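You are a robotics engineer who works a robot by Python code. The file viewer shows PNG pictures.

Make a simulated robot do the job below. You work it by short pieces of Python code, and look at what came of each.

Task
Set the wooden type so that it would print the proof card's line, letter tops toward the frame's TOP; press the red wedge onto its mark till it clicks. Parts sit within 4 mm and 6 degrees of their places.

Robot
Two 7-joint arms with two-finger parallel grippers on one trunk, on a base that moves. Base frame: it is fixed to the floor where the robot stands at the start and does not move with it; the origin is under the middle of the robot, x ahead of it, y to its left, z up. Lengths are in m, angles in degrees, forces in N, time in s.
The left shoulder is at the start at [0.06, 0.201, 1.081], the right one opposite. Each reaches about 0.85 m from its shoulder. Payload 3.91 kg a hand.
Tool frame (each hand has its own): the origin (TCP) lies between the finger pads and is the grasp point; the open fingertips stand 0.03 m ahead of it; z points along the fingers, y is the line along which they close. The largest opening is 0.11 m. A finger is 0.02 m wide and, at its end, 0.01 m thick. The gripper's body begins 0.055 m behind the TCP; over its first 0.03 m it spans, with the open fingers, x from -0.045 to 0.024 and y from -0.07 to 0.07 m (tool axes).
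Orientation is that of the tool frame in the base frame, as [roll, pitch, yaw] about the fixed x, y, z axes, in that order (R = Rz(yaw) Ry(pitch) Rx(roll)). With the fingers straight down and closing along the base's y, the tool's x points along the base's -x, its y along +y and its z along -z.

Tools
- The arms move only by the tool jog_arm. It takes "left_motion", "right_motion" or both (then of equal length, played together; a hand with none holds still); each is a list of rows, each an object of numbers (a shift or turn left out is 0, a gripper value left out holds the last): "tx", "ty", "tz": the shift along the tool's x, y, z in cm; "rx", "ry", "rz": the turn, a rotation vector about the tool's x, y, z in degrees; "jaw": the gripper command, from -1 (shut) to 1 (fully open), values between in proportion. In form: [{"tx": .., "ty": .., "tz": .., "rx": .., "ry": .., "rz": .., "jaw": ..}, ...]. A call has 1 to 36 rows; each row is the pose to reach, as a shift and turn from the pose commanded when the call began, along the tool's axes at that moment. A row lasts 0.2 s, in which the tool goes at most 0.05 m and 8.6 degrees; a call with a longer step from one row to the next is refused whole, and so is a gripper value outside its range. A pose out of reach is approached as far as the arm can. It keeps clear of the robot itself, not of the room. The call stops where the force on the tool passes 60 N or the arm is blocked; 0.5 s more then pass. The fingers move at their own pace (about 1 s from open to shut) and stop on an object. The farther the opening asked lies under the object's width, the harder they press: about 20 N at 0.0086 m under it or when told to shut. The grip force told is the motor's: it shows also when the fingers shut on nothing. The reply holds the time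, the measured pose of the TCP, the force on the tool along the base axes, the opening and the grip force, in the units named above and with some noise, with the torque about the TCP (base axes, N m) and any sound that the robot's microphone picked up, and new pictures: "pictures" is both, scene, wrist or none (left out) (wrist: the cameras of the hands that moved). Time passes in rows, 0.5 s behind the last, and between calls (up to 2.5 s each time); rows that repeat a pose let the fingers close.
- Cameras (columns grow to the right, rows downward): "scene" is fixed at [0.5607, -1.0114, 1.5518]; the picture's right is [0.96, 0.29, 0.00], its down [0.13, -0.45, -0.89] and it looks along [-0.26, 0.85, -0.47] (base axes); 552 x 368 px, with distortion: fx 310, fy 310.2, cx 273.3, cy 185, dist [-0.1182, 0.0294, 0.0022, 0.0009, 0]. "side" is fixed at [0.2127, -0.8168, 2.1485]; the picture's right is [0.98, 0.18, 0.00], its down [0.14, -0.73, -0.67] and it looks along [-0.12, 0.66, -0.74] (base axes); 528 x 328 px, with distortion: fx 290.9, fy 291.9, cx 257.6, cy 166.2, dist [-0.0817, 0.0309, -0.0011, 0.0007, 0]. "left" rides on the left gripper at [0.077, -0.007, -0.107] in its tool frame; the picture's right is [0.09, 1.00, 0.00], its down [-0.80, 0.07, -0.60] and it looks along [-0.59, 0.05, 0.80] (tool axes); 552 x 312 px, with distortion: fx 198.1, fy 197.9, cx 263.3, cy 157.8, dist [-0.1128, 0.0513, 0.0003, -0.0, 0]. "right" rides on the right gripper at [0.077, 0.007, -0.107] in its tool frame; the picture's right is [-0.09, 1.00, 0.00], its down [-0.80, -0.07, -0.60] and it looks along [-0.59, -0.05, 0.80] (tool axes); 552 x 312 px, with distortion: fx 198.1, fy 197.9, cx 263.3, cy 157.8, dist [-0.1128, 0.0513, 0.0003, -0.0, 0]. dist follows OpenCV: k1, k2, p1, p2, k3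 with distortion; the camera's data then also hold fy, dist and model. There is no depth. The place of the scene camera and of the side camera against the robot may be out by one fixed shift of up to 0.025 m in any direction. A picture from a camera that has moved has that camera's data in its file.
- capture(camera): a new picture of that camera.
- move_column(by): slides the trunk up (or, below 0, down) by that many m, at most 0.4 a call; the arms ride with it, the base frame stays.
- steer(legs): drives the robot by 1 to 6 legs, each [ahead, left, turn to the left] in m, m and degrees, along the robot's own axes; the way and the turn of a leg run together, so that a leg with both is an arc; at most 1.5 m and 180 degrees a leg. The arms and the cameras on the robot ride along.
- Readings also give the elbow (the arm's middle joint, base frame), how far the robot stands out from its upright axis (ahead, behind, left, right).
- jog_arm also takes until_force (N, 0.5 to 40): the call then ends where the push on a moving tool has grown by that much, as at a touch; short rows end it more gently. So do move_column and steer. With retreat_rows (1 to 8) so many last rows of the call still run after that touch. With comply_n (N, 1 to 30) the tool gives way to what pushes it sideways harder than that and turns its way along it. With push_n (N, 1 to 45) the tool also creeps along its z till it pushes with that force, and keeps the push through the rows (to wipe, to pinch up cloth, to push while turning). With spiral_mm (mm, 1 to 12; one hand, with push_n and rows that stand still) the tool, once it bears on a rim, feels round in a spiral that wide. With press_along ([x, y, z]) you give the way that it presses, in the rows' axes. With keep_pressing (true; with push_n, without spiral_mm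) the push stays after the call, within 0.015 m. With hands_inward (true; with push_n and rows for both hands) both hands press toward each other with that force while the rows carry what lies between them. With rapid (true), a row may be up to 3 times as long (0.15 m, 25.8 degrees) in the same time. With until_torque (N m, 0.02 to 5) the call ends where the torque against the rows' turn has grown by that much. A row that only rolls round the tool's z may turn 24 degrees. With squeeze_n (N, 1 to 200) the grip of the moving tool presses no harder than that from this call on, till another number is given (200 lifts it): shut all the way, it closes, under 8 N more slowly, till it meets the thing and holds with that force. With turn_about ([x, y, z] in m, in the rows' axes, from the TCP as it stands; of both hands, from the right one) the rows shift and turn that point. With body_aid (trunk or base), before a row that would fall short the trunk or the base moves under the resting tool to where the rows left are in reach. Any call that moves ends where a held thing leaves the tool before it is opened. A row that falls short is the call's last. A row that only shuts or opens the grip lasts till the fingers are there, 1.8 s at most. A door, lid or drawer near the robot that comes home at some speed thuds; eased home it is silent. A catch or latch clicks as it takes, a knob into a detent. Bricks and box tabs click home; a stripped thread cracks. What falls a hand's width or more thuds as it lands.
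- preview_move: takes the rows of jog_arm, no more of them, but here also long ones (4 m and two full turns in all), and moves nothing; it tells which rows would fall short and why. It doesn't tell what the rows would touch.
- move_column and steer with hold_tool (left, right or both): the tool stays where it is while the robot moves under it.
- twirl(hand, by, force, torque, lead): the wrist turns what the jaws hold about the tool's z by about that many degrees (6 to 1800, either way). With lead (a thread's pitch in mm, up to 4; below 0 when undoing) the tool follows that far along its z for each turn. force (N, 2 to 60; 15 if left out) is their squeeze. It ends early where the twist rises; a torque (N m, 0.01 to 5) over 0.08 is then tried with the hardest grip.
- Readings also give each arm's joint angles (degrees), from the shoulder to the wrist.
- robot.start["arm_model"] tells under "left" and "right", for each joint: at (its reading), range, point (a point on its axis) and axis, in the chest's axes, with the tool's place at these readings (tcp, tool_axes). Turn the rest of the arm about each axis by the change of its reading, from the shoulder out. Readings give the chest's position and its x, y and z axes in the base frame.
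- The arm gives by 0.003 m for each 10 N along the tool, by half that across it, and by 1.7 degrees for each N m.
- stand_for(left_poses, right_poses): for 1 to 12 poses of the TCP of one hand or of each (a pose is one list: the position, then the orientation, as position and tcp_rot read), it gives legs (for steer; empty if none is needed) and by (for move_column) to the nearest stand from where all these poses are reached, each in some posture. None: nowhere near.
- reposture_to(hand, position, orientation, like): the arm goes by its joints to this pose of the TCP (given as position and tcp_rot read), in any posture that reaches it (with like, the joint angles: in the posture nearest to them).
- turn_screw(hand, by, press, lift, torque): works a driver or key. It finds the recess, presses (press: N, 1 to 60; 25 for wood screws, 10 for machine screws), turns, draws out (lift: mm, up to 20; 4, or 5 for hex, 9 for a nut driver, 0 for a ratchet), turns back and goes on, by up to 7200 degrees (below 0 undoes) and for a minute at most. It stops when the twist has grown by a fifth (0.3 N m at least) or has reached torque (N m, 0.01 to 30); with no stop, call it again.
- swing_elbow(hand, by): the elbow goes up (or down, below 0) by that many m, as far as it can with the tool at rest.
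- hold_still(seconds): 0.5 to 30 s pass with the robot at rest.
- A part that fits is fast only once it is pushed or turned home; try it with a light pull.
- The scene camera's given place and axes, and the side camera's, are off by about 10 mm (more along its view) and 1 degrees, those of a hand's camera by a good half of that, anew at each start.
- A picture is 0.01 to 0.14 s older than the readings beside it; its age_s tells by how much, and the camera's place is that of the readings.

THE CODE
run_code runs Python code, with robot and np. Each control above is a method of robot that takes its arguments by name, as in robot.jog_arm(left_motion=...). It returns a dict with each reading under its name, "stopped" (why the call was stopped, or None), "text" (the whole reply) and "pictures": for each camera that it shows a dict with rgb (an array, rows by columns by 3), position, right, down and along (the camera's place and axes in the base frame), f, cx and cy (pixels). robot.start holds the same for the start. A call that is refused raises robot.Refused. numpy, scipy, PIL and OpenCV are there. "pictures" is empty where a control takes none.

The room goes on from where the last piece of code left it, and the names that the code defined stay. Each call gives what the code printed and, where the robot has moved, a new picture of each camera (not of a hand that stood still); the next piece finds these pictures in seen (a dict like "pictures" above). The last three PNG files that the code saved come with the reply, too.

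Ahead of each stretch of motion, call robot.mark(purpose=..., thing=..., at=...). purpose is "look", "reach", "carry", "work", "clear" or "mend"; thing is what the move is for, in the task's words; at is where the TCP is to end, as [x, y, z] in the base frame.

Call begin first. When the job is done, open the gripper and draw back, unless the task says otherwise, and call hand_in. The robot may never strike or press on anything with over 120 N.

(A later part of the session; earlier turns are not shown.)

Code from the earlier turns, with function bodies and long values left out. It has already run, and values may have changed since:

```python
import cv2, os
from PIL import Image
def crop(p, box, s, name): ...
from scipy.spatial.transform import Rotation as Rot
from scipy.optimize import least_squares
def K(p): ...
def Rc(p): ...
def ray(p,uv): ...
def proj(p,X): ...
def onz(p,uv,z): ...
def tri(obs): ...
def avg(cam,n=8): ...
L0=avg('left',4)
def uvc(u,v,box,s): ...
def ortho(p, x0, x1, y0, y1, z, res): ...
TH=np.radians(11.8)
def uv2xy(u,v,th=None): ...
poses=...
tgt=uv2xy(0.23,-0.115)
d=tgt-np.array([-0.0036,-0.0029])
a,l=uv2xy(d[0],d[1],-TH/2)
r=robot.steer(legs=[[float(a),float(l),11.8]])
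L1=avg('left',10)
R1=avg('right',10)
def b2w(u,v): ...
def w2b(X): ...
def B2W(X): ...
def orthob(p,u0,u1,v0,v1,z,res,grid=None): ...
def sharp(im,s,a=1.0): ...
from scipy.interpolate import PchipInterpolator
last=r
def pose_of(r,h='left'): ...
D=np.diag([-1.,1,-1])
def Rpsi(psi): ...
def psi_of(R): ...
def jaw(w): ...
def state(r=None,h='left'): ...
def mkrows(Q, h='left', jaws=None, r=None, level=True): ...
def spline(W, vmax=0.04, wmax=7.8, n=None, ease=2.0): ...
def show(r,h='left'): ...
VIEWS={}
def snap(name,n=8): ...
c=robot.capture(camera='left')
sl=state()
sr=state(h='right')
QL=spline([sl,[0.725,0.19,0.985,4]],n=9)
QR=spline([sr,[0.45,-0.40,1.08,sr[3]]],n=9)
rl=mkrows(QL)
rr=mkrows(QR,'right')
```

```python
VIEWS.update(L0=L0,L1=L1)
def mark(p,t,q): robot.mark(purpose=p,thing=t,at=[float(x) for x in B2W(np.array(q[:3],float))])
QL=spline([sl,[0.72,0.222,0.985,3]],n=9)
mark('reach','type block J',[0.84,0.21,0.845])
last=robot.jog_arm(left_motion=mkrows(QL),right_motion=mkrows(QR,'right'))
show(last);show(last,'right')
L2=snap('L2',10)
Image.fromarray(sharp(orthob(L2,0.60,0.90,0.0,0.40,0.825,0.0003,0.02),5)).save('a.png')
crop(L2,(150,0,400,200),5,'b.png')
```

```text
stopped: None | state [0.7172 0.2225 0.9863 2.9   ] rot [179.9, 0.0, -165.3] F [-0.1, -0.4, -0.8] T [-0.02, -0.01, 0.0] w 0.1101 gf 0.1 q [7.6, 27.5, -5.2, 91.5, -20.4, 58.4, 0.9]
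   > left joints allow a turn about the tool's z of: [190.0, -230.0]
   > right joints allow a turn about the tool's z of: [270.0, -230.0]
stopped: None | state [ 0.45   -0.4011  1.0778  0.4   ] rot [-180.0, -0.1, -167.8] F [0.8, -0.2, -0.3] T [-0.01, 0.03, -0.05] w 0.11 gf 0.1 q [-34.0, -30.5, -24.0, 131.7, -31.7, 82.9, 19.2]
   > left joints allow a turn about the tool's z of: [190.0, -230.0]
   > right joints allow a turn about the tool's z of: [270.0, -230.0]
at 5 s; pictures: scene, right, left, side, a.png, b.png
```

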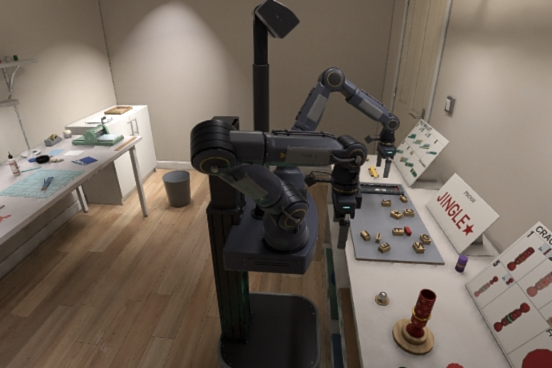

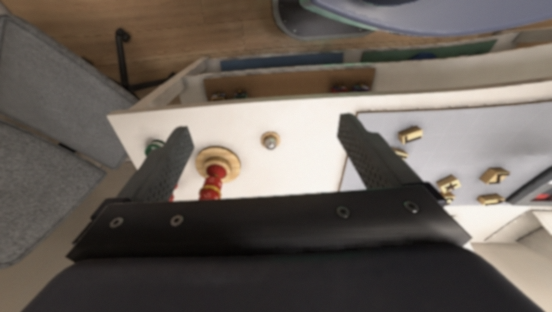

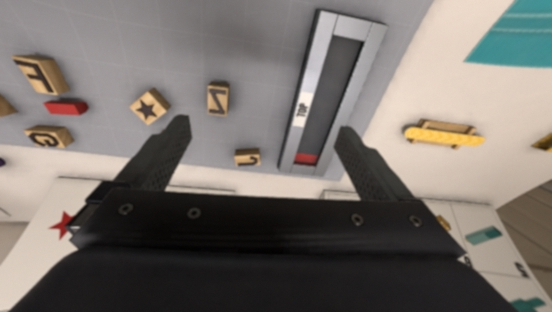

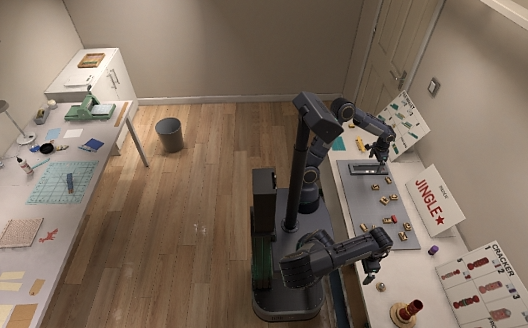

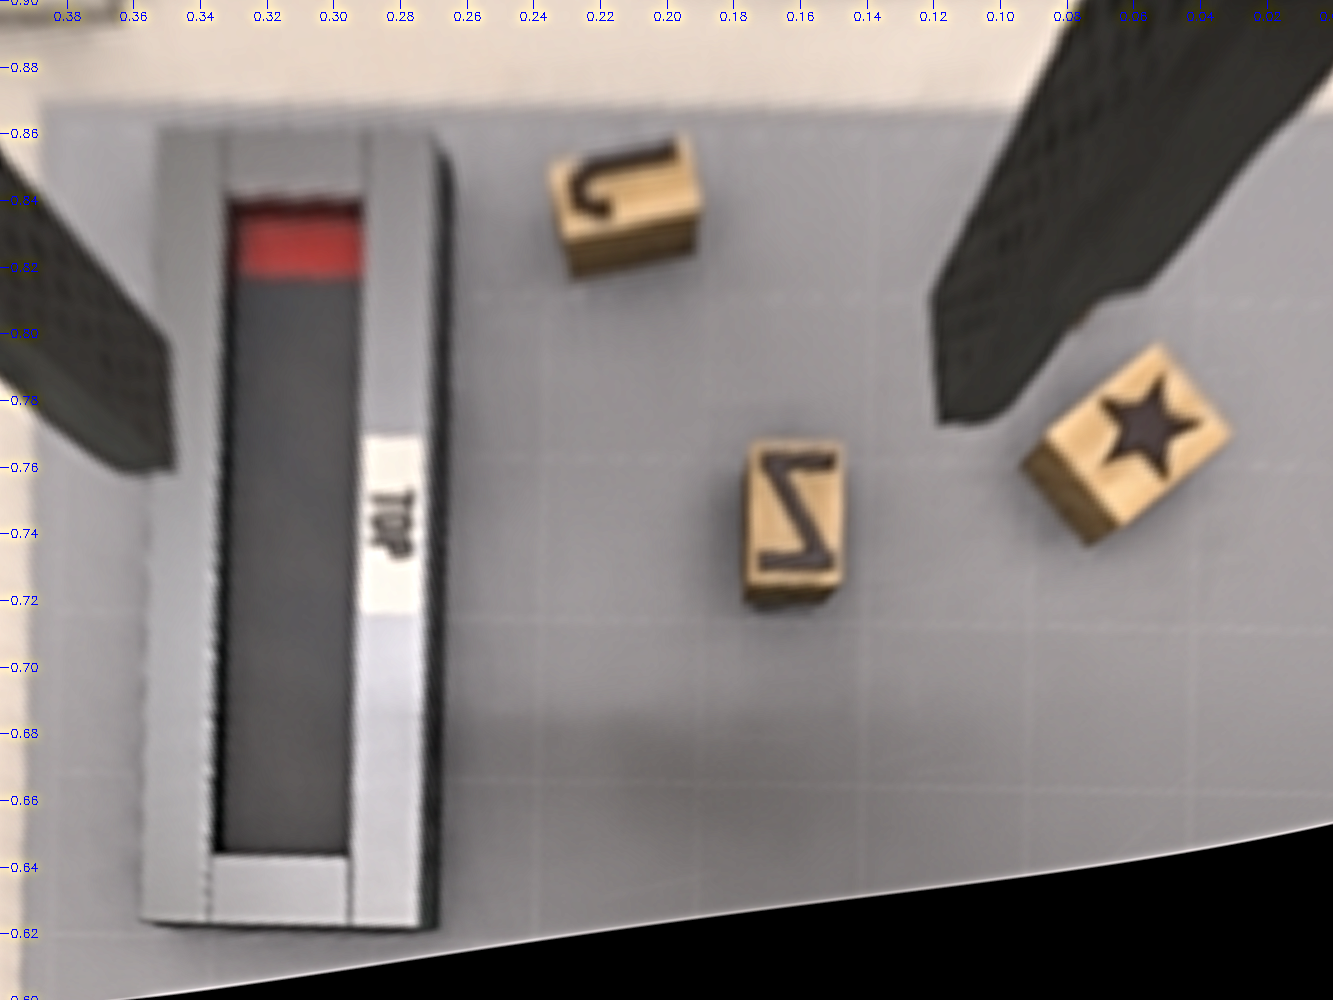

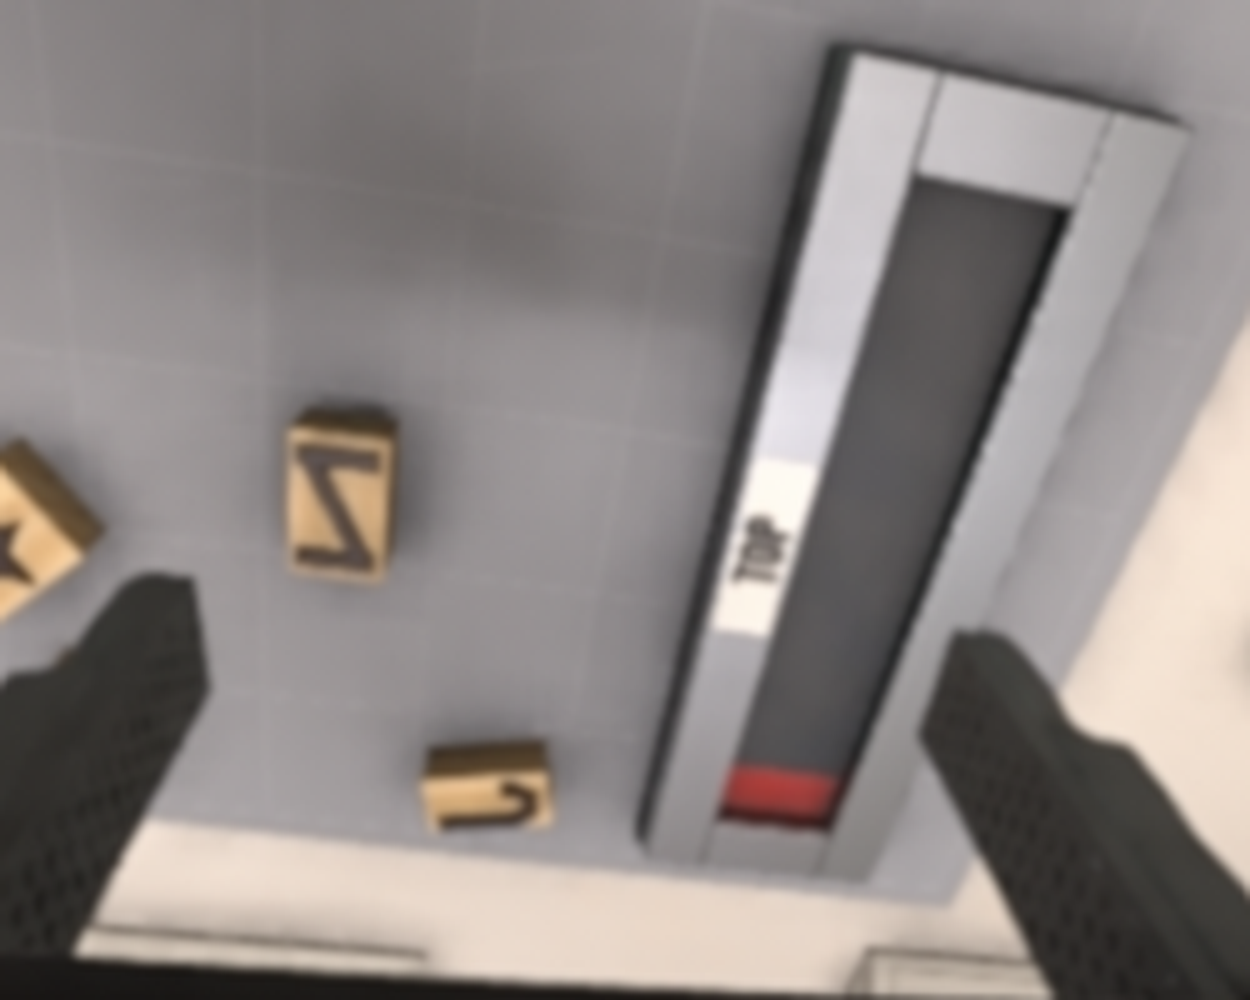

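```python
# nominal camera mount from the start readings
def mount(p,r):
    t,R=pose_of(r); return R.T@(p['position']-t), Rc(p)@R
tm,Rm=mount(robot.start['pictures']['left'],robot.start); print(tm,Rm)
U_,_,Vt=np.linalg.svd(Rm); Rm=U_@Vt
def tcp_from(p):
    R=Rm.T@Rc(p); R=R.T
    U_,_,Vt=np.linalg.svd(R); R=U_@Vt
    return p['position']-R@tm,R
for k,p in VIEWS.items():
    t,R=tcp_from(p); print(k,w2b(t).round(4),round(psi_of(R),2),Rot.from_matrix(R).as_euler('xyz',degrees=True).round(2))
def o2px(p,x,y,u1,v1,res,z): return proj(p,B2W([u1-y*res,v1-x*res,z]))[0]
f1=lambda x,y:(L1,o2px(L1,x,y,0.92,0.42,0.0005,0.825))
fr=lambda x,y:(R1,o2px(R1,x,y,0.92,0.42,0.0005,0.825))
f2=lambda x,y:(L2,o2px(L2,x,y,0.90,0.40,0.0003,0.825))
for n,o in [('inner near L',[f1(172,546),f2(213,853)]),('inner near R',[f1(252,547),f2(350,857)]),('outer near R',[f1(296,592),f2(418,927)]),
            ('J nearR',[f1(463,163),f2(703,208)]),('J nearL',[f1(377,178),f2(560,234)]),('star c',[f1(720,295),f2(1146,429)]),('Z',[f1(516,346),f2(797,512)]),
            ('TOP',[f1(278,352),f2(391,524)]),('red near edge',[f1(224,207),f2(301,279)]),('grid',[f1(562,416),f2(866,624)]),
            ('I (L,R)',[f1(1083,535),fr(1055,532)]),('F',[f1(984,352),fr(960,347)]),('matcorner',[f1(1270,748),fr(1265,749)])]:
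    X,e=tri(o); print(n,w2b(X).round(4),e)
Image.fromarray(np.clip((sharp(orthob(L2,0.58,0.90,-0.15,0.40,0.81,0.0004,0.05),5).astype(float)-135)*4+128,0,255).astype(np.uint8)).save('a.png')
```

```text
[ 0.07879733 -0.00606281 -0.10686264] [[ 0.08645947  0.99625242  0.0011509 ]
 [-0.80018493  0.07010171 -0.59579749]
 [-0.59359185  0.05056651  0.80316521]]
L0 [0.4505 0.1787 1.1231] -11.7 [-1.800e+02 -1.000e-01 -1.799e+02]
L1 [0.643  0.1564 1.1244] 0.25 [-179.91   -0.37 -167.95]
L2 [0.7178 0.2221 0.9857] 2.92 [ 1.7986e+02 -1.7000e-01 -1.6528e+02]
inner near L [0.6437 0.3273 0.8419] [array([0.4, 0.1]), array([-0.7, -0.2])]
inner near R [0.6428 0.2886 0.8426] [array([ 0.5, -0. ]), array([-0.8,  0. ])]
outer near R [0.6227 0.2717 0.8311] [array([ 0.8, -0.1]), array([-1.4,  0.2])]
J nearR [0.841  0.1888 0.8209] [array([-0. , -0.1]), array([0. , 0.2])]
J nearL [0.8348 0.2326 0.8186] [array([-0. , -0.1]), array([0. , 0.2])]
star c [0.7664 0.0625 0.8361] [array([-0. , -0.2]), array([-0.1,  0.3])]
Z [0.7444 0.1618 0.8304] [array([ 0. , -0.1]), array([-0.1,  0.1])]
TOP [0.7457 0.2834 0.8196] [array([ 0.4, -0.3]), array([-0.6,  0.4])]
red near edge [0.8335 0.3189 0.7983] [array([0.2, 0.2]), array([-0.2, -0.2])]
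grid [0.7142 0.1387 0.8195] [array([-0.1,  0.1]), array([ 0. , -0.1])]
I (L,R) [ 0.647  -0.1091  0.8416] [array([ 0.4, -1.1]), array([-0.4,  1.1])]
F [ 0.7362 -0.0632  0.8395] [array([ 0.3, -0.6]), array([-0.2,  0.6])]
matcorner [ 0.5455 -0.2121  0.8279] [array([-0.2, -0.7]), array([-0.1,  0.4])]
at 5 s; pictures: a.png
```

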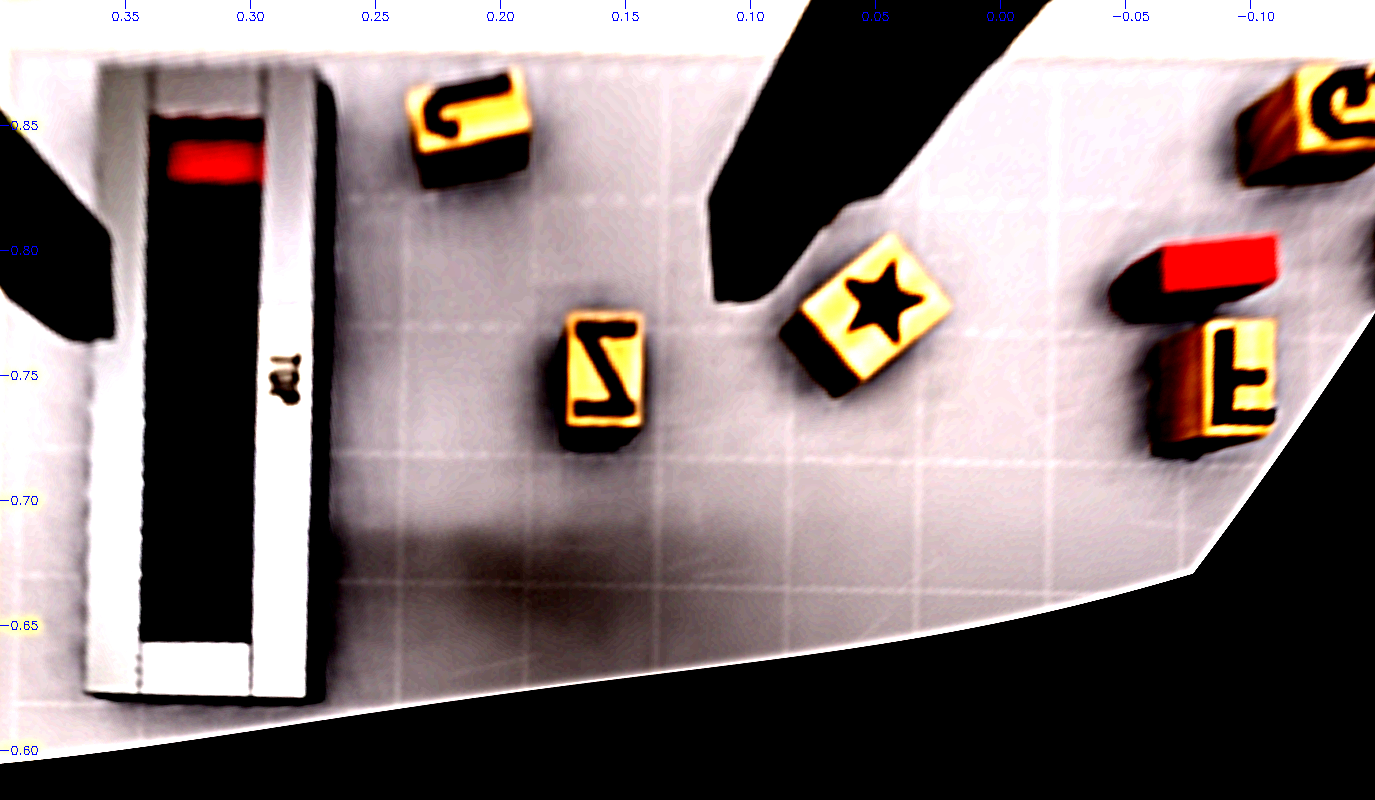

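```python
READ=[]
def go(W,w=None,wfrac=(0,0.7),name=None,n=None,vmax=0.04,hold=0,ease=2.0,**kw):
    global last
    s=state()
    Q=spline([s]+[list(x) for x in W],n=n,vmax=vmax,ease=ease)
    if hold: Q=np.vstack([Q]+[Q[-1]]*hold)
    J=None
    if w is not None:
        w0=last['left_grip_width']; N=len(Q)
        J=[jaw(w0+(w-w0)*np.clip(((i+1)/N-wfrac[0])/max(wfrac[1]-wfrac[0],1e-6),0,1)) if (i+1)/N>wfrac[0] else None for i in range(N)]
    last=robot.jog_arm(left_motion=mkrows(Q,jaws=J),**kw)
    show(last)
    if name:
        p=snap(name); READ.append((name,last)); 
        print('   mount',mount(p,last)[0].round(4))
        return p
L3=go([[0.831,0.212,0.905,10.3]],w=0.068,name='L3',vmax=0.03)
Image.fromarray(sharp(orthob(L3,0.72,0.90,0.12,0.38,0.843,0.0002,0.01),5)).save('a.png')
crop(L3,(150,0,450,200),4,'b.png')
```

```text
stopped: None | state [ 0.8329  0.2125  0.9042 10.3999] rot [179.9, -0.1, -157.8] F [-0.7, -0.1, 0.0] T [0.02, 0.02, 0.0] w 0.068 gf 0.0 q [7.8, 51.9, -5.9, 64.9, -17.4, 60.6, 7.1]
   > left joints allow a turn about the tool's z of: [200.0, -200.0]
   mount [ 0.0781 -0.0063 -0.1068]
at 7 s; pictures: scene, left, side, a.png, b.png
```

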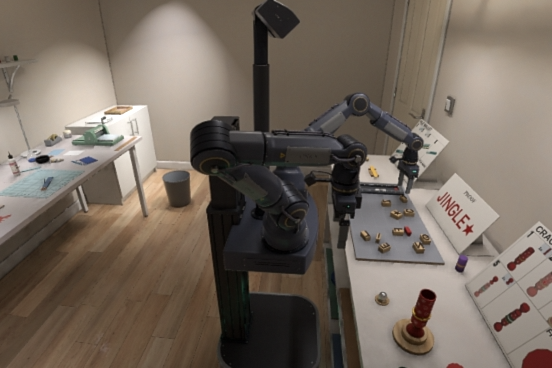

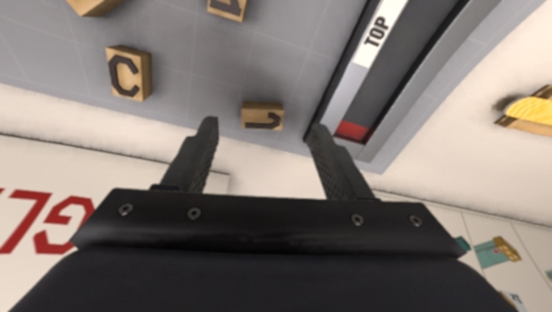

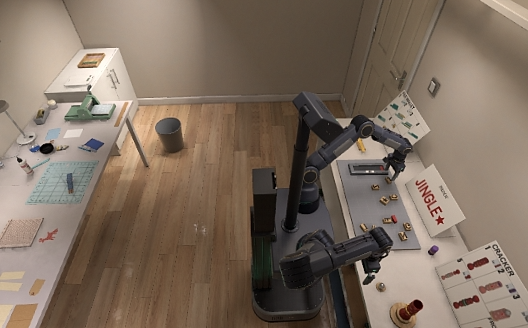

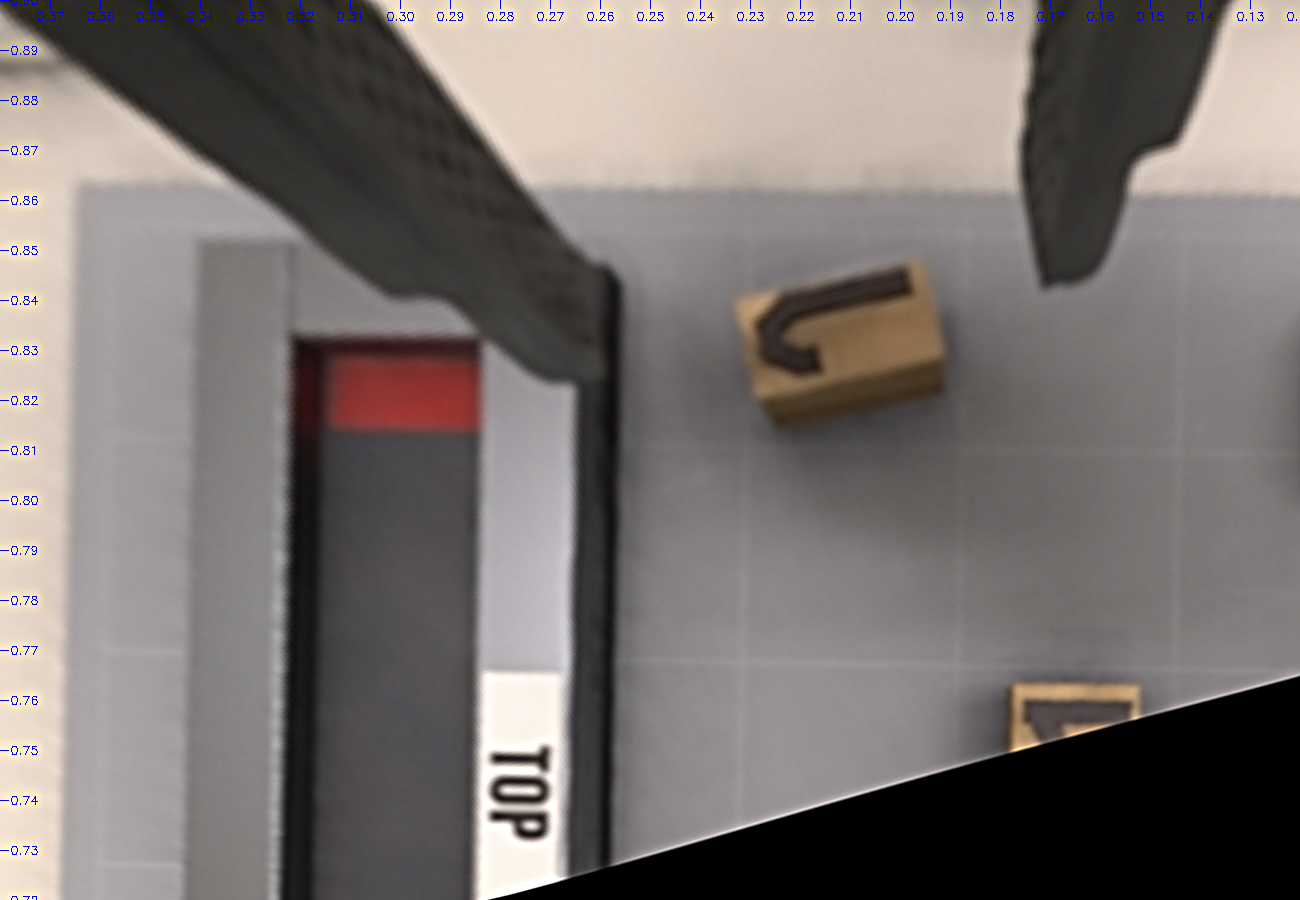

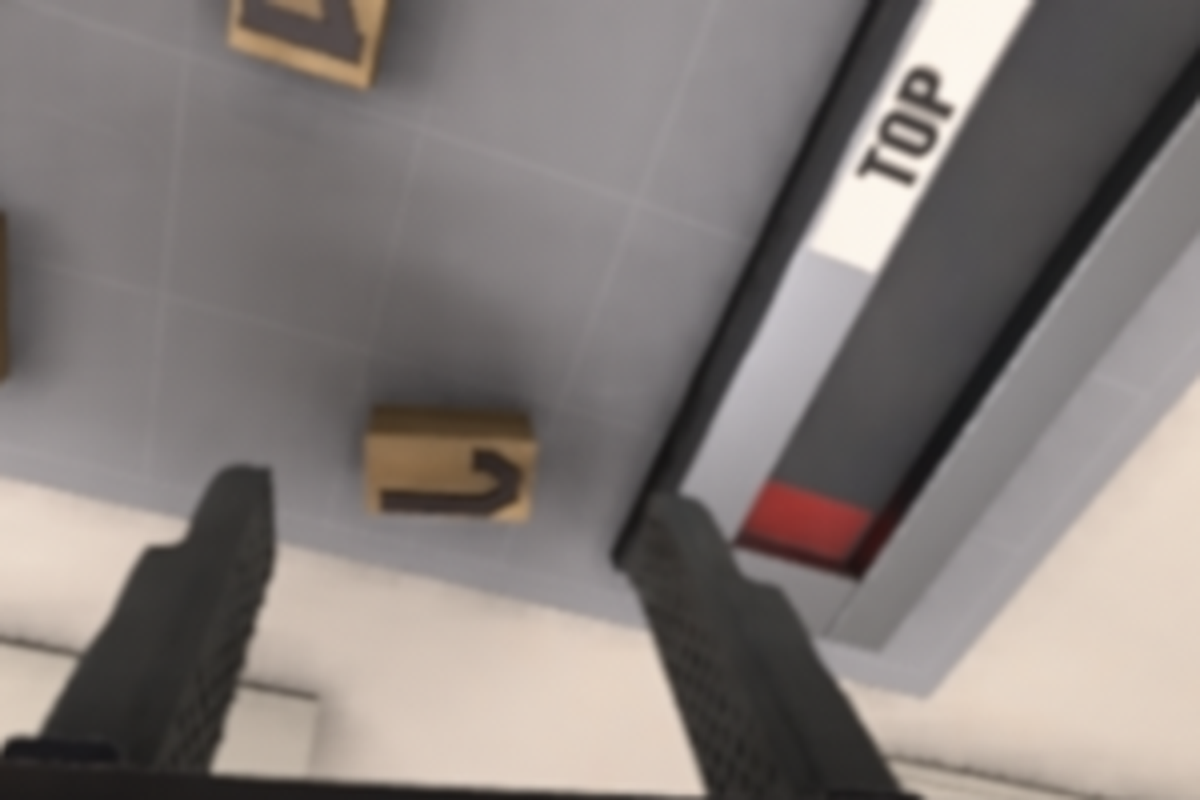

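```python
from scipy.ndimage import map_coordinates, gaussian_filter1d
Rb=Rot.from_euler('z',TH).as_matrix()
for k,w in dict(L0=.11,L1=.11,L2=.11,L3=.068).items(): VIEWS[k]['w']=w
PAR={};SIG={}
def par(n,v,s): PAR[n]=v;SIG[n]=(v,s)
for i in range(3): par('ct%d'%i,0,0.004);par('cr%d'%i,0,0.01)
par('zm',0.82,0.02);par('gu',0.7135,0.02);par('gv',0.139,0.02);par('gth',-1.0,3);par('gs',0.05,0.002)
par('fu',0.7395,0.02);par('fv',0.3095,0.02);par('fth',-1.3,3);par('fl',0.0955,0.02);par('fw',0.0205,0.01);par('rail',0.02,0.01);par('hf',0.014,0.01);par('hb',0.002,0.01);par('red',0.018,0.01)
par('bl',0.04,0.003);par('hk',0.023,0.01);par('bias',0,0.4);par('biasc',0,0.4)
# blocks: centre u,v, yaw psi (hand yaw that closes along the block's length), width
BL={'J':(0.8337,0.2125,11,0.021),'Z':(0.739,0.165,89,0.027),'S':(0.763,0.071,-47,0.033),'C':(0.822,0.089,89,0.027),'F':(0.736,-0.062,89,0.024),
    'I':(0.647,-0.109,-21,0.014),'L':(0.601,-0.095,20,0.023),'E':(0.66,-0.17,-58,0.024),'N':(0.793,-0.156,4,0.028),'G':(0.83,-0.105,3,0.028)}
for b,(u,v,t,w) in BL.items(): par(b+'u',u,0.02);par(b+'v',v,0.02);par(b+'t',t,10);par(b+'w',w,0.006)
def camb(name,P=None):
    P=P or PAR; p=VIEWS[name]
    R=Rc(p); U_,_,Vt=np.linalg.svd(R); R=U_@Vt
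    dt=np.array([P['ct%d'%i]+P.get(name+'t%d'%i,0) for i in range(3)]); dr=np.array([P['cr%d'%i]+P.get(name+'r%d'%i,0) for i in range(3)])
    R2=Rot.from_rotvec(dr).as_matrix()@R
    q=dict(p); q['position']=p['position']+R.T@dt; q['right'],q['down'],q['along']=R2
    return q
def pb(c,X): return proj(c,B2W(np.array(X,float)))
def rect(cu,cv,t,a,b,z):
    c,s=np.cos(np.radians(t)),np.sin(np.radians(t))
    return np.array([cu+a*c-b*s,cv+a*s+b*c,z])
def edge(P,key):
    k=key[0]
    if k=='g':
        _,d,i,j=key; s=P['gs']; f=lambda a,b:rect(P['gu'],P['gv'],P['gth'],a*s,b*s,P['zm'])
        return (f(i,j),f(i,j+1),f(i+.1,j)) if d==0 else (f(i,j),f(i+1,j),f(i,j+.1))
    if k=='f':
        f=lambda a,b,h:rect(P['fu'],P['fv'],P['fth'],a,b,P['zm']+h); L,W,r,H,B=P['fl'],P['fw'],P['rail'],P['hf'],P['hb']; e=.002
        n=key[1]   # third point lies on the bright side
        if n=='inL': return f(-L,W,H),f(L,W,H),f(-L,W+e,H)
        if n=='inR': return f(-L,-W,H),f(L,-W,H),f(-L,-W-e,H)
        if n=='inN': return f(-L,-W,H),f(-L,W,H),f(-L-e,-W,H)
        if n=='inF': return f(L,-W,H),f(L,W,H),f(L+e,-W,H)
        if n=='outR': return f(-L,-W-r,H),f(L,-W-r,H),f(-L,-W-r+e,H)
        if n=='botR': return f(-L,-W-r,0),f(L,-W-r,0),f(-L,-W-r-e,0)
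        if n=='outN': return f(-L-r,-W-r,H),f(-L-r,W+r,H),f(-L-r+e,-W-r,H)
        if n=='flL': return f(-L,W,B),f(L-.025,W,B),f(-L,W-e,B)
        if n=='redN': return f(L-P['red'],-W*.4,B),f(L-P['red'],W*.8,B),f(L-P['red']+e,-W*.4,B)
    if k=='b':
        _,b,side,top=key; h=P['hk'] if top else 0
        f=lambda a,c:rect(P[b+'u'],P[b+'v'],P[b+'t'],a,c,P['zm']+h); a,c=P[b+'w']/2,P['bl']/2; e=.002
        if side==0: return f(-a,-c),f(-a,c),f(-a+e,-c)
        if side==1: return f(a,-c),f(a,c),f(a-e,-c)
        if side==2: return f(-a,-c),f(a,-c),f(-a,-c+e)
        if side==3: return f(-a,c),f(a,c),f(-a,c-e)
def gmask(w):
    m=np.zeros((312,552),np.uint8)
    cv2.fillPoly(m,[np.array([(0,312),(60,228),(108,184),(270,190),(430,196),(475,250),(552,312)])],1)
    d=(0.11-w)/0.042
    A=np.array([(174,112),(192,112),(195,140),(167,196),(60,230),(100,176),(135,150),(150,130)],float); A[:,0]+=d*np.array([28,28,28,38,40,45,38,32]);A[:,1]+=d*2
    B=np.array([(338,122),(356,123),(370,142),(386,147),(415,182),(470,250),(360,200),(331,146)],float); B[:,0]-=d*np.array([28,30,34,36,42,45,36,27]);B[:,1]-=d*2.5
    cv2.fillPoly(m,[A.astype(np.int32)],1);cv2.fillPoly(m,[B.astype(np.int32)],1)
    return cv2.dilate(m,np.ones((3,3),np.uint8))
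def blockmask(c,P,bs,grow=3,skip=None):
    m=np.zeros((312,552),np.uint8)
    for b in bs:
        if b==skip: continue
        X=np.array([rect(P[b+'u'],P[b+'v'],P[b+'t'],sa*P[b+'w']/2,sb*P['bl']/2,P['zm']+h) for sa in(-1,1) for sb in(-1,1) for h in(0,P['hk']+.002)])
        cc=(B2W(X)-c['position'])@Rc(c).T
        if (cc[:,2]<0.02).any() or (np.abs(cc[:,:2]/cc[:,2:])>2.2).any(): continue
        cv2.fillConvexPoly(m,cv2.convexHull(pb(c,X).round().astype(np.int32)),1)
    return cv2.dilate(m,np.ones((2*grow+1,)*2,np.uint8)) if grow else m
def chans(p):
    f=p['rgb'].astype(np.float32)
    return dict(l=f.mean(2),y=f[...,0]-f[...,2],r=f[...,0]-f[...,1])
def measure(name,keys,rng=2.5):
    c=camb(name); ch=chans(c); gm=gmask(c['w']); out=[]
    if 'extra' in c: gm=gm|c['extra']
    bs=c.get('blocks',list(BL)); cp=w2b(c['position'])
    bm=blockmask(c,PAR,bs)
    fm=np.zeros_like(gm)
    X=np.array([rect(PAR['fu'],PAR['fv'],PAR['fth'],sa*(PAR['fl']+PAR['rail']),sb*(PAR['fw']+PAR['rail']),PAR['zm']+h) for sa in np.linspace(-1,1,9) for sb in(-1,1) for h in(0,PAR['hf'])])
    cc=(B2W(X)-c['position'])@Rc(c).T; ok=(cc[:,2]>0.02)&(np.abs(cc[:,:2]/cc[:,2:])<2.2).all(1)
    if ok.sum()>3: cv2.fillConvexPoly(fm,cv2.convexHull(pb(c,X[ok]).round().astype(np.int32)),1); fm=cv2.dilate(fm,np.ones((9,9),np.uint8))
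    for key in keys:
        A,B,C=edge(PAR,key); kind='l'; m=gm
        if key[0]=='g': kind='ridge'; m=gm|bm|fm
        elif key[0]=='f':
            m=gm|bm
            if key[1]=='redN': kind='r'
            if key[1] in('outR','botR') and cp[1]>A[1]-0.035: continue
            if key[1]=='flL' and cp[1]>A[1]-0.07: continue
            if key[1]=='outN' and cp[0]>A[0]-0.05: continue
        else:
            if key[1] not in bs: continue
            m=gm|blockmask(c,PAR,bs,2,key[1])
            nin=(C-A)/np.linalg.norm(C-A); vd=cp-(A+B)/2; face=-(vd@nin)/vd[2]
            if key[3]:
                if face<=0.02: kind='y'
                elif face>0.15: kind='l'
                else: continue
                if face<-0.35 and key[2] in (0,1): continue
            else:
                if face<0.25: continue
                kind='y'
        cc=(B2W(np.array([A,B]))-c['position'])@Rc(c).T
        if (cc[:,2]<0.02).any(): continue
        Lp=np.linalg.norm(np.diff(pb(c,[A,B]),axis=0))
        ns=int(np.clip(Lp/10,1,14)); ns=max(ns,2) if key[0]=='b' else ns
        lo,hi=(0.15,0.85) if key[0]=='b' else (0.06,0.94)
        bd=np.linspace(lo,hi,ns+1)
        for t0,t1 in zip(bd[:-1],bd[1:]):
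            ts=np.linspace(t0,t1,7); X=A+(B-A)*ts[:,None]
            cc=(B2W(X)-c['position'])@Rc(c).T
            if (np.abs(cc[:,:2]/cc[:,2:])>1.6).any(): continue
            uv=pb(c,X)
            if (uv[:,0]<5).any() or (uv[:,0]>546).any() or (uv[:,1]<4).any() or (uv[:,1]>300).any(): continue
            if m[uv[:,1].round().astype(int),uv[:,0].round().astype(int)].any(): continue
            d=uv[-1]-uv[0]; n=np.array([-d[1],d[0]])/np.linalg.norm(d)
            if (pb(c,X[3]+C-A)[0]-uv[3])@n<0: n=-n
            ss=np.arange(-rng-3,rng+3.01,0.125); pts=uv[:,None,:]+ss[None,:,None]*n
            pr=map_coordinates(ch['l' if kind=='ridge' else kind],[pts[...,1],pts[...,0]],order=3 if 0 else 1,mode='nearest').mean(0)
            g=-gaussian_filter1d(pr,9,order=2,mode='nearest')*64 if kind=='ridge' else gaussian_filter1d(pr,4,order=1,mode='nearest')*8
            sel=np.where(np.abs(ss)<=rng)[0]; i=sel[np.argmax(g[sel])]
            if i in(sel[0],sel[-1]) or g[i]<(0.35 if kind=='ridge' else 3): continue
            o=ss[i]+0.125*0.5*(g[i-1]-g[i+1])/(g[i-1]-2*g[i]+g[i+1])
            out.append((name,key,ts[3],uv[3]+o*n,n,kind))
    return out
GK=[('g',0,i,j) for i in range(-2,4) for j in range(-7,5)]+[('g',1,i,j) for i in range(-3,3) for j in range(-6,5)]
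FK=[('f',n) for n in('inL','inR','inN','inF','outR','botR','outN','flL','redN')]
def BK(bs): return [('b',b,s,t) for b in bs for s in range(4) for t in(0,1)]
def solve(obs,free,verbose=True):
    names=sorted({o[0] for o in obs}); keys=list({o[1] for o in obs}); ki={k:i for i,k in enumerate(keys)}
    G={}
    for nme in names:
        oo=[o for o in obs if o[0]==nme]
        G[nme]=(np.array([ki[o[1]] for o in oo]),np.array([o[2] for o in oo]),np.array([o[3] for o in oo]),np.array([o[4] for o in oo]),np.array([o[5]=='l' for o in oo]),np.array([o[5] in 'yr' for o in oo]))
    sg=np.array([SIG[f][1] for f in free]); mu=np.array([SIG[f][0] for f in free]); x0=np.array([PAR[f] for f in free])
    def res(x):
        P=dict(PAR); P.update(zip(free,x0+x*sg)); E=np.array([edge(P,k)[:2] for k in keys]); r=[]
        for nme in names:
            i,t,uv,n,il,ic=G[nme]; X=E[i,0]+(E[i,1]-E[i,0])*t[:,None]
            r.append((((pb(camb(nme,P),X)-uv)*n).sum(1)-il*P['bias']-ic*P['biasc'])/0.3)
        return np.r_[np.concatenate(r),(x0+x*sg-mu)/sg]
    s=least_squares(res,np.zeros(len(free)),loss='soft_l1',diff_step=None,max_nfev=25)
    PAR.update(zip(free,x0+s.x*sg)); cov=np.linalg.pinv(s.jac.T@s.jac); sd=dict(zip(free,np.sqrt(np.diag(cov))*sg))
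    r=res(s.x)[:len(obs)]*.3
    if verbose: print('n',len(obs),'rms px',np.sqrt((r**2).mean()).round(3),'median',np.median(np.abs(r)).round(3))
    return sd
def vpar(name):
    for i in range(3):
        if name+'t%d'%i not in PAR: par(name+'t%d'%i,0,0.0005);par(name+'r%d'%i,0,0.002)
    return [name+x+str(i) for x in 'tr' for i in range(3)]
def overlay(name,keys,box=(0,0,552,200),s=3,obs=None,fn='a.png'):
    c=camb(name); im=np.array(Image.fromarray(c['rgb']).crop(box).resize(((box[2]-box[0])*s,(box[3]-box[1])*s),Image.BICUBIC))
    T=lambda uv:((uv-np.array(box[:2])+.5)*s-.5)
    for k in keys:
        A,B,_=edge(PAR,k); X=A+(B-A)*np.linspace(0,1,12)[:,None]
        cc=(B2W(X)-c['position'])@Rc(c).T
        ok=(cc[:,2]>0.02)&(np.abs(cc[:,:2]/cc[:,2:])<2).all(1)
        if ok.sum()>1: cv2.polylines(im,[(T(pb(c,X[ok]))*16).astype(np.int32)],False,(0,255,0) if k[0]!='g' else (0,200,255),1,cv2.LINE_AA,4)
    for o in obs or []:
        if o[0]==name: cv2.circle(im,tuple((T(o[3])*16).astype(int)),28,(255,0,0),-1,cv2.LINE_AA,4)
    if fn: Image.fromarray(im).save(fn)
    return im
keys=GK+FK+BK(BL)
for nme,fn in zip(['L1','L2','L3'],['a.png','b.png','c.png']):
    overlay(nme,keys,(0,0,430,190),3,measure(nme,keys),fn)
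```

```text
at 7 s; pictures: a.png, b.png, c.png
```

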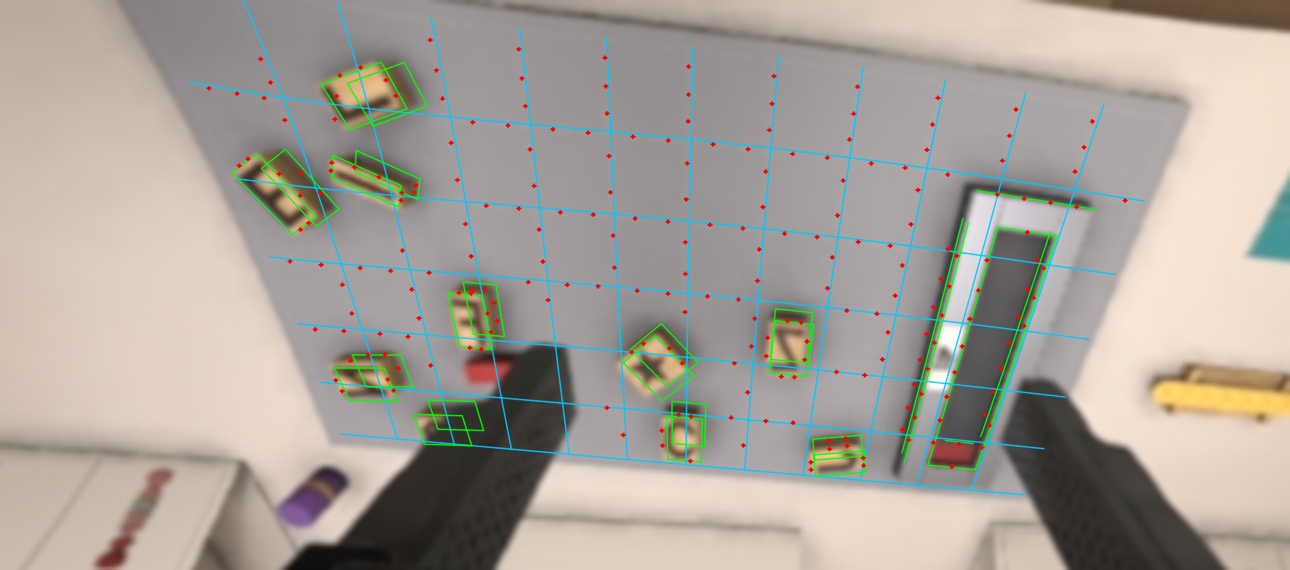

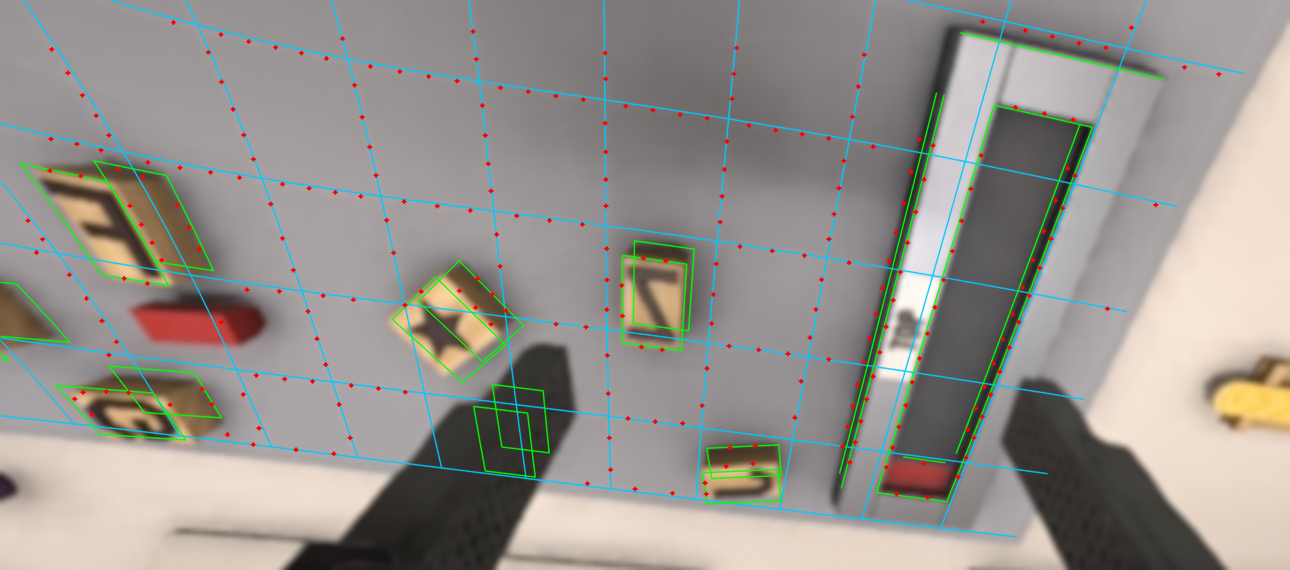

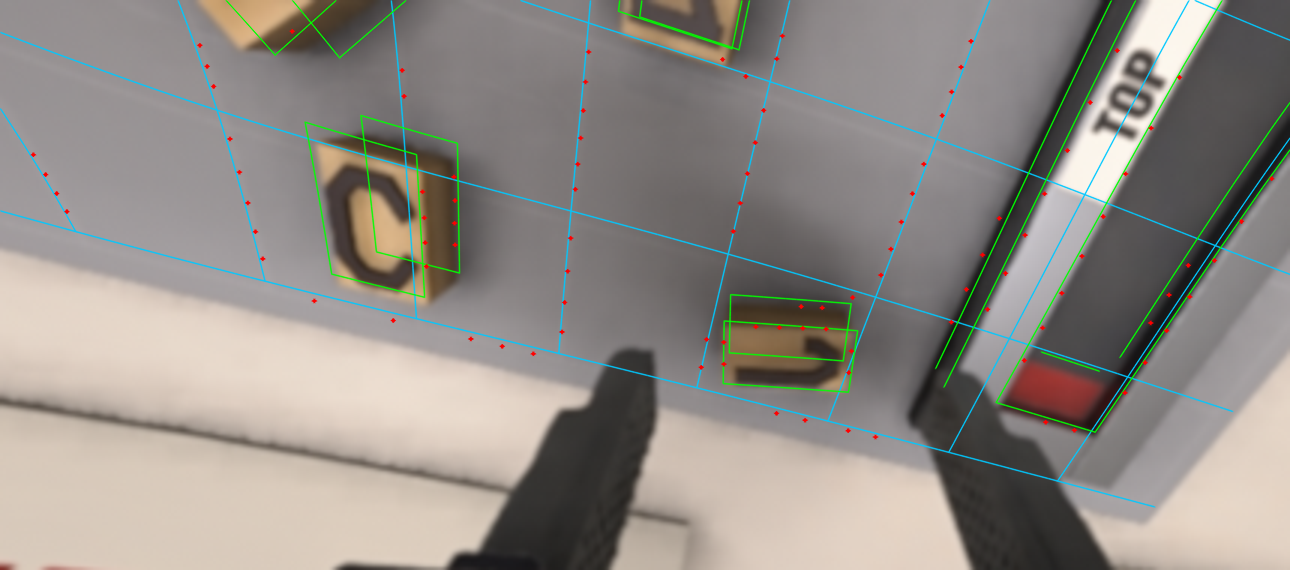

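```python
GK=[('g',0,i,j) for i in range(-2,3) for j in range(-7,5)]+[('g',1,i,j) for i in range(-3,3) for j in range(-6,5)]
CAM=['ct0','ct1','ct2','cr0','cr1','cr2']; GR=['zm','gu','gv','gth','gs']; FR=['fu','fv','fth','fl','fw','rail','hf','hb','red']
V=['L1','L2','L3']; VP=sum([vpar(v) for v in V],[])
for rng in (5,4,2.5,2):
    obs=sum([measure(v,GK,rng) for v in V],[]); sd=solve(obs,CAM+GR+VP)
print({k:(round(PAR[k],4),round(sd[k],4)) for k in CAM+GR})
PAR['Sv']=0.068;PAR['Cu']=0.825;PAR['Zu']=0.742;PAR['Gv']=-0.11;PAR['Gu']=0.833;PAR['Su']=0.764
BP=[b+x for b in BL for x in 'uvtw']+['bl','hk']
for rng in (4,3,2):
    obs=sum([measure(v,FK+BK(BL),rng) for v in V],[]); sd=solve(obs,FR+BP+['bias','biasc'])
for rng in (2,2):
    obs=sum([measure(v,GK+FK+BK(BL),rng) for v in V],[]); sd=solve(obs,CAM+GR+VP+FR+BP+['bias','biasc'])
print({k:(round(float(PAR[k]),4),round(float(sd[k]),4)) for k in CAM+GR+FR+['bl','hk','bias','biasc']})
for b in BL: print(b,[round(float(PAR[b+x]),4) for x in 'uvtw'])
print({k:round(float(PAR[k]),4) for k in VP})
for nme,fn in zip(V,['a.png','b.png','c.png']): overlay(nme,FK+BK(BL),(0,0,430,190),3,obs,fn)
```

```text
n 343 rms px 1.136 median 0.111
n 333 rms px 0.355 median 0.084
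n 329 rms px 0.188 median 0.085
n 328 rms px 0.186 median 0.084
{'ct0': (np.float64(-0.0007), np.float64(0.0036)), 'ct1': (np.float64(0.0015), np.float64(0.0042)), 'ct2': (np.float64(0.001), np.float64(0.004)), 'cr0': (np.float64(0.0056), np.float64(0.0021)), 'cr1': (np.float64(-0.0081), np.float64(0.0036)), 'cr2': (np.float64(-0.0103), np.float64(0.0049)), 'zm': (np.float64(0.8156), np.float64(0.0043)), 'gu': (np.float64(0.7192), np.float64(0.0042)), 'gv': (np.float64(0.1413), np.float64(0.0037)), 'gth': (np.float64(-1.2805), np.float64(0.3315)), 'gs': (np.float64(0.0504), np.float64(0.0002))}
n 226 rms px 1.35 median 0.199
n 305 rms px 0.47 median 0.179
n 306 rms px 0.368 median 0.174
n 651 rms px 0.289 median 0.117
n 652 rms px 0.29 median 0.116
{'ct0': (-0.0008, 0.0031), 'ct1': (0.0005, 0.0034), 'ct2': (0.0004, 0.0037), 'cr0': (0.0059, 0.0019), 'cr1': (-0.007, 0.0032), 'cr2': (-0.013, 0.0043), 'zm': (0.8161, 0.0041), 'gu': (0.7179, 0.0032), 'gv': (0.1412, 0.0031), 'gth': (-1.4479, 0.287), 'gs': (0.0502, 0.0002), 'fu': (0.742, 0.0029), 'fv': (0.3114, 0.003), 'fth': (-1.5258, 0.2972), 'fl': (0.0951, 0.0004), 'fw': (0.0201, 0.0001), 'rail': (0.0203, 0.0002), 'hf': (0.0218, 0.0005), 'hb': (0.0128, 0.0004), 'red': (0.0162, 0.0005), 'bl': (0.0416, 0.0003), 'hk': (0.0189, 0.0004), 'bias': (-0.1344, 0.0628), 'biasc': (-0.2716, 0.1396)}
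J [0.8387, 0.2145, 12.4952, 0.0208]
Z [0.7439, 0.1661, 89.0726, 0.0291]
S [0.7609, 0.0686, -53.4584, 0.0329]
C [0.8285, 0.0872, 88.9181, 0.0286]
F [0.7395, -0.061, 88.4111, 0.024]
I [0.6488, -0.1076, -20.422, 0.014]
L [0.6018, -0.0967, 20.2849, 0.023]
E [0.6597, -0.167, -57.7071, 0.0241]
N [0.7909, -0.1583, 5.8499, 0.0281]
G [0.8351, -0.1044, 4.4309, 0.0278]
{'L1t0': -0.0002, 'L1t1': -0.0007, 'L1t2': -0.0002, 'L1r0': 0.0001, 'L1r1': -0.0016, 'L1r2': -0.0007, 'L2t0': 0.0001, 'L2t1': 0.0003, 'L2t2': 0.0012, 'L2r0': 0.0015, 'L2r1': 0.0007, 'L2r2': 0.0004, 'L3t0': 0.0001, 'L3t1': 0.0002, 'L3t2': -0.0004, 'L3r0': -0.0013, 'L3r1': 0.0004, 'L3r2': -0.0001}
at 7 s; pictures: a.png, b.png, c.png
```

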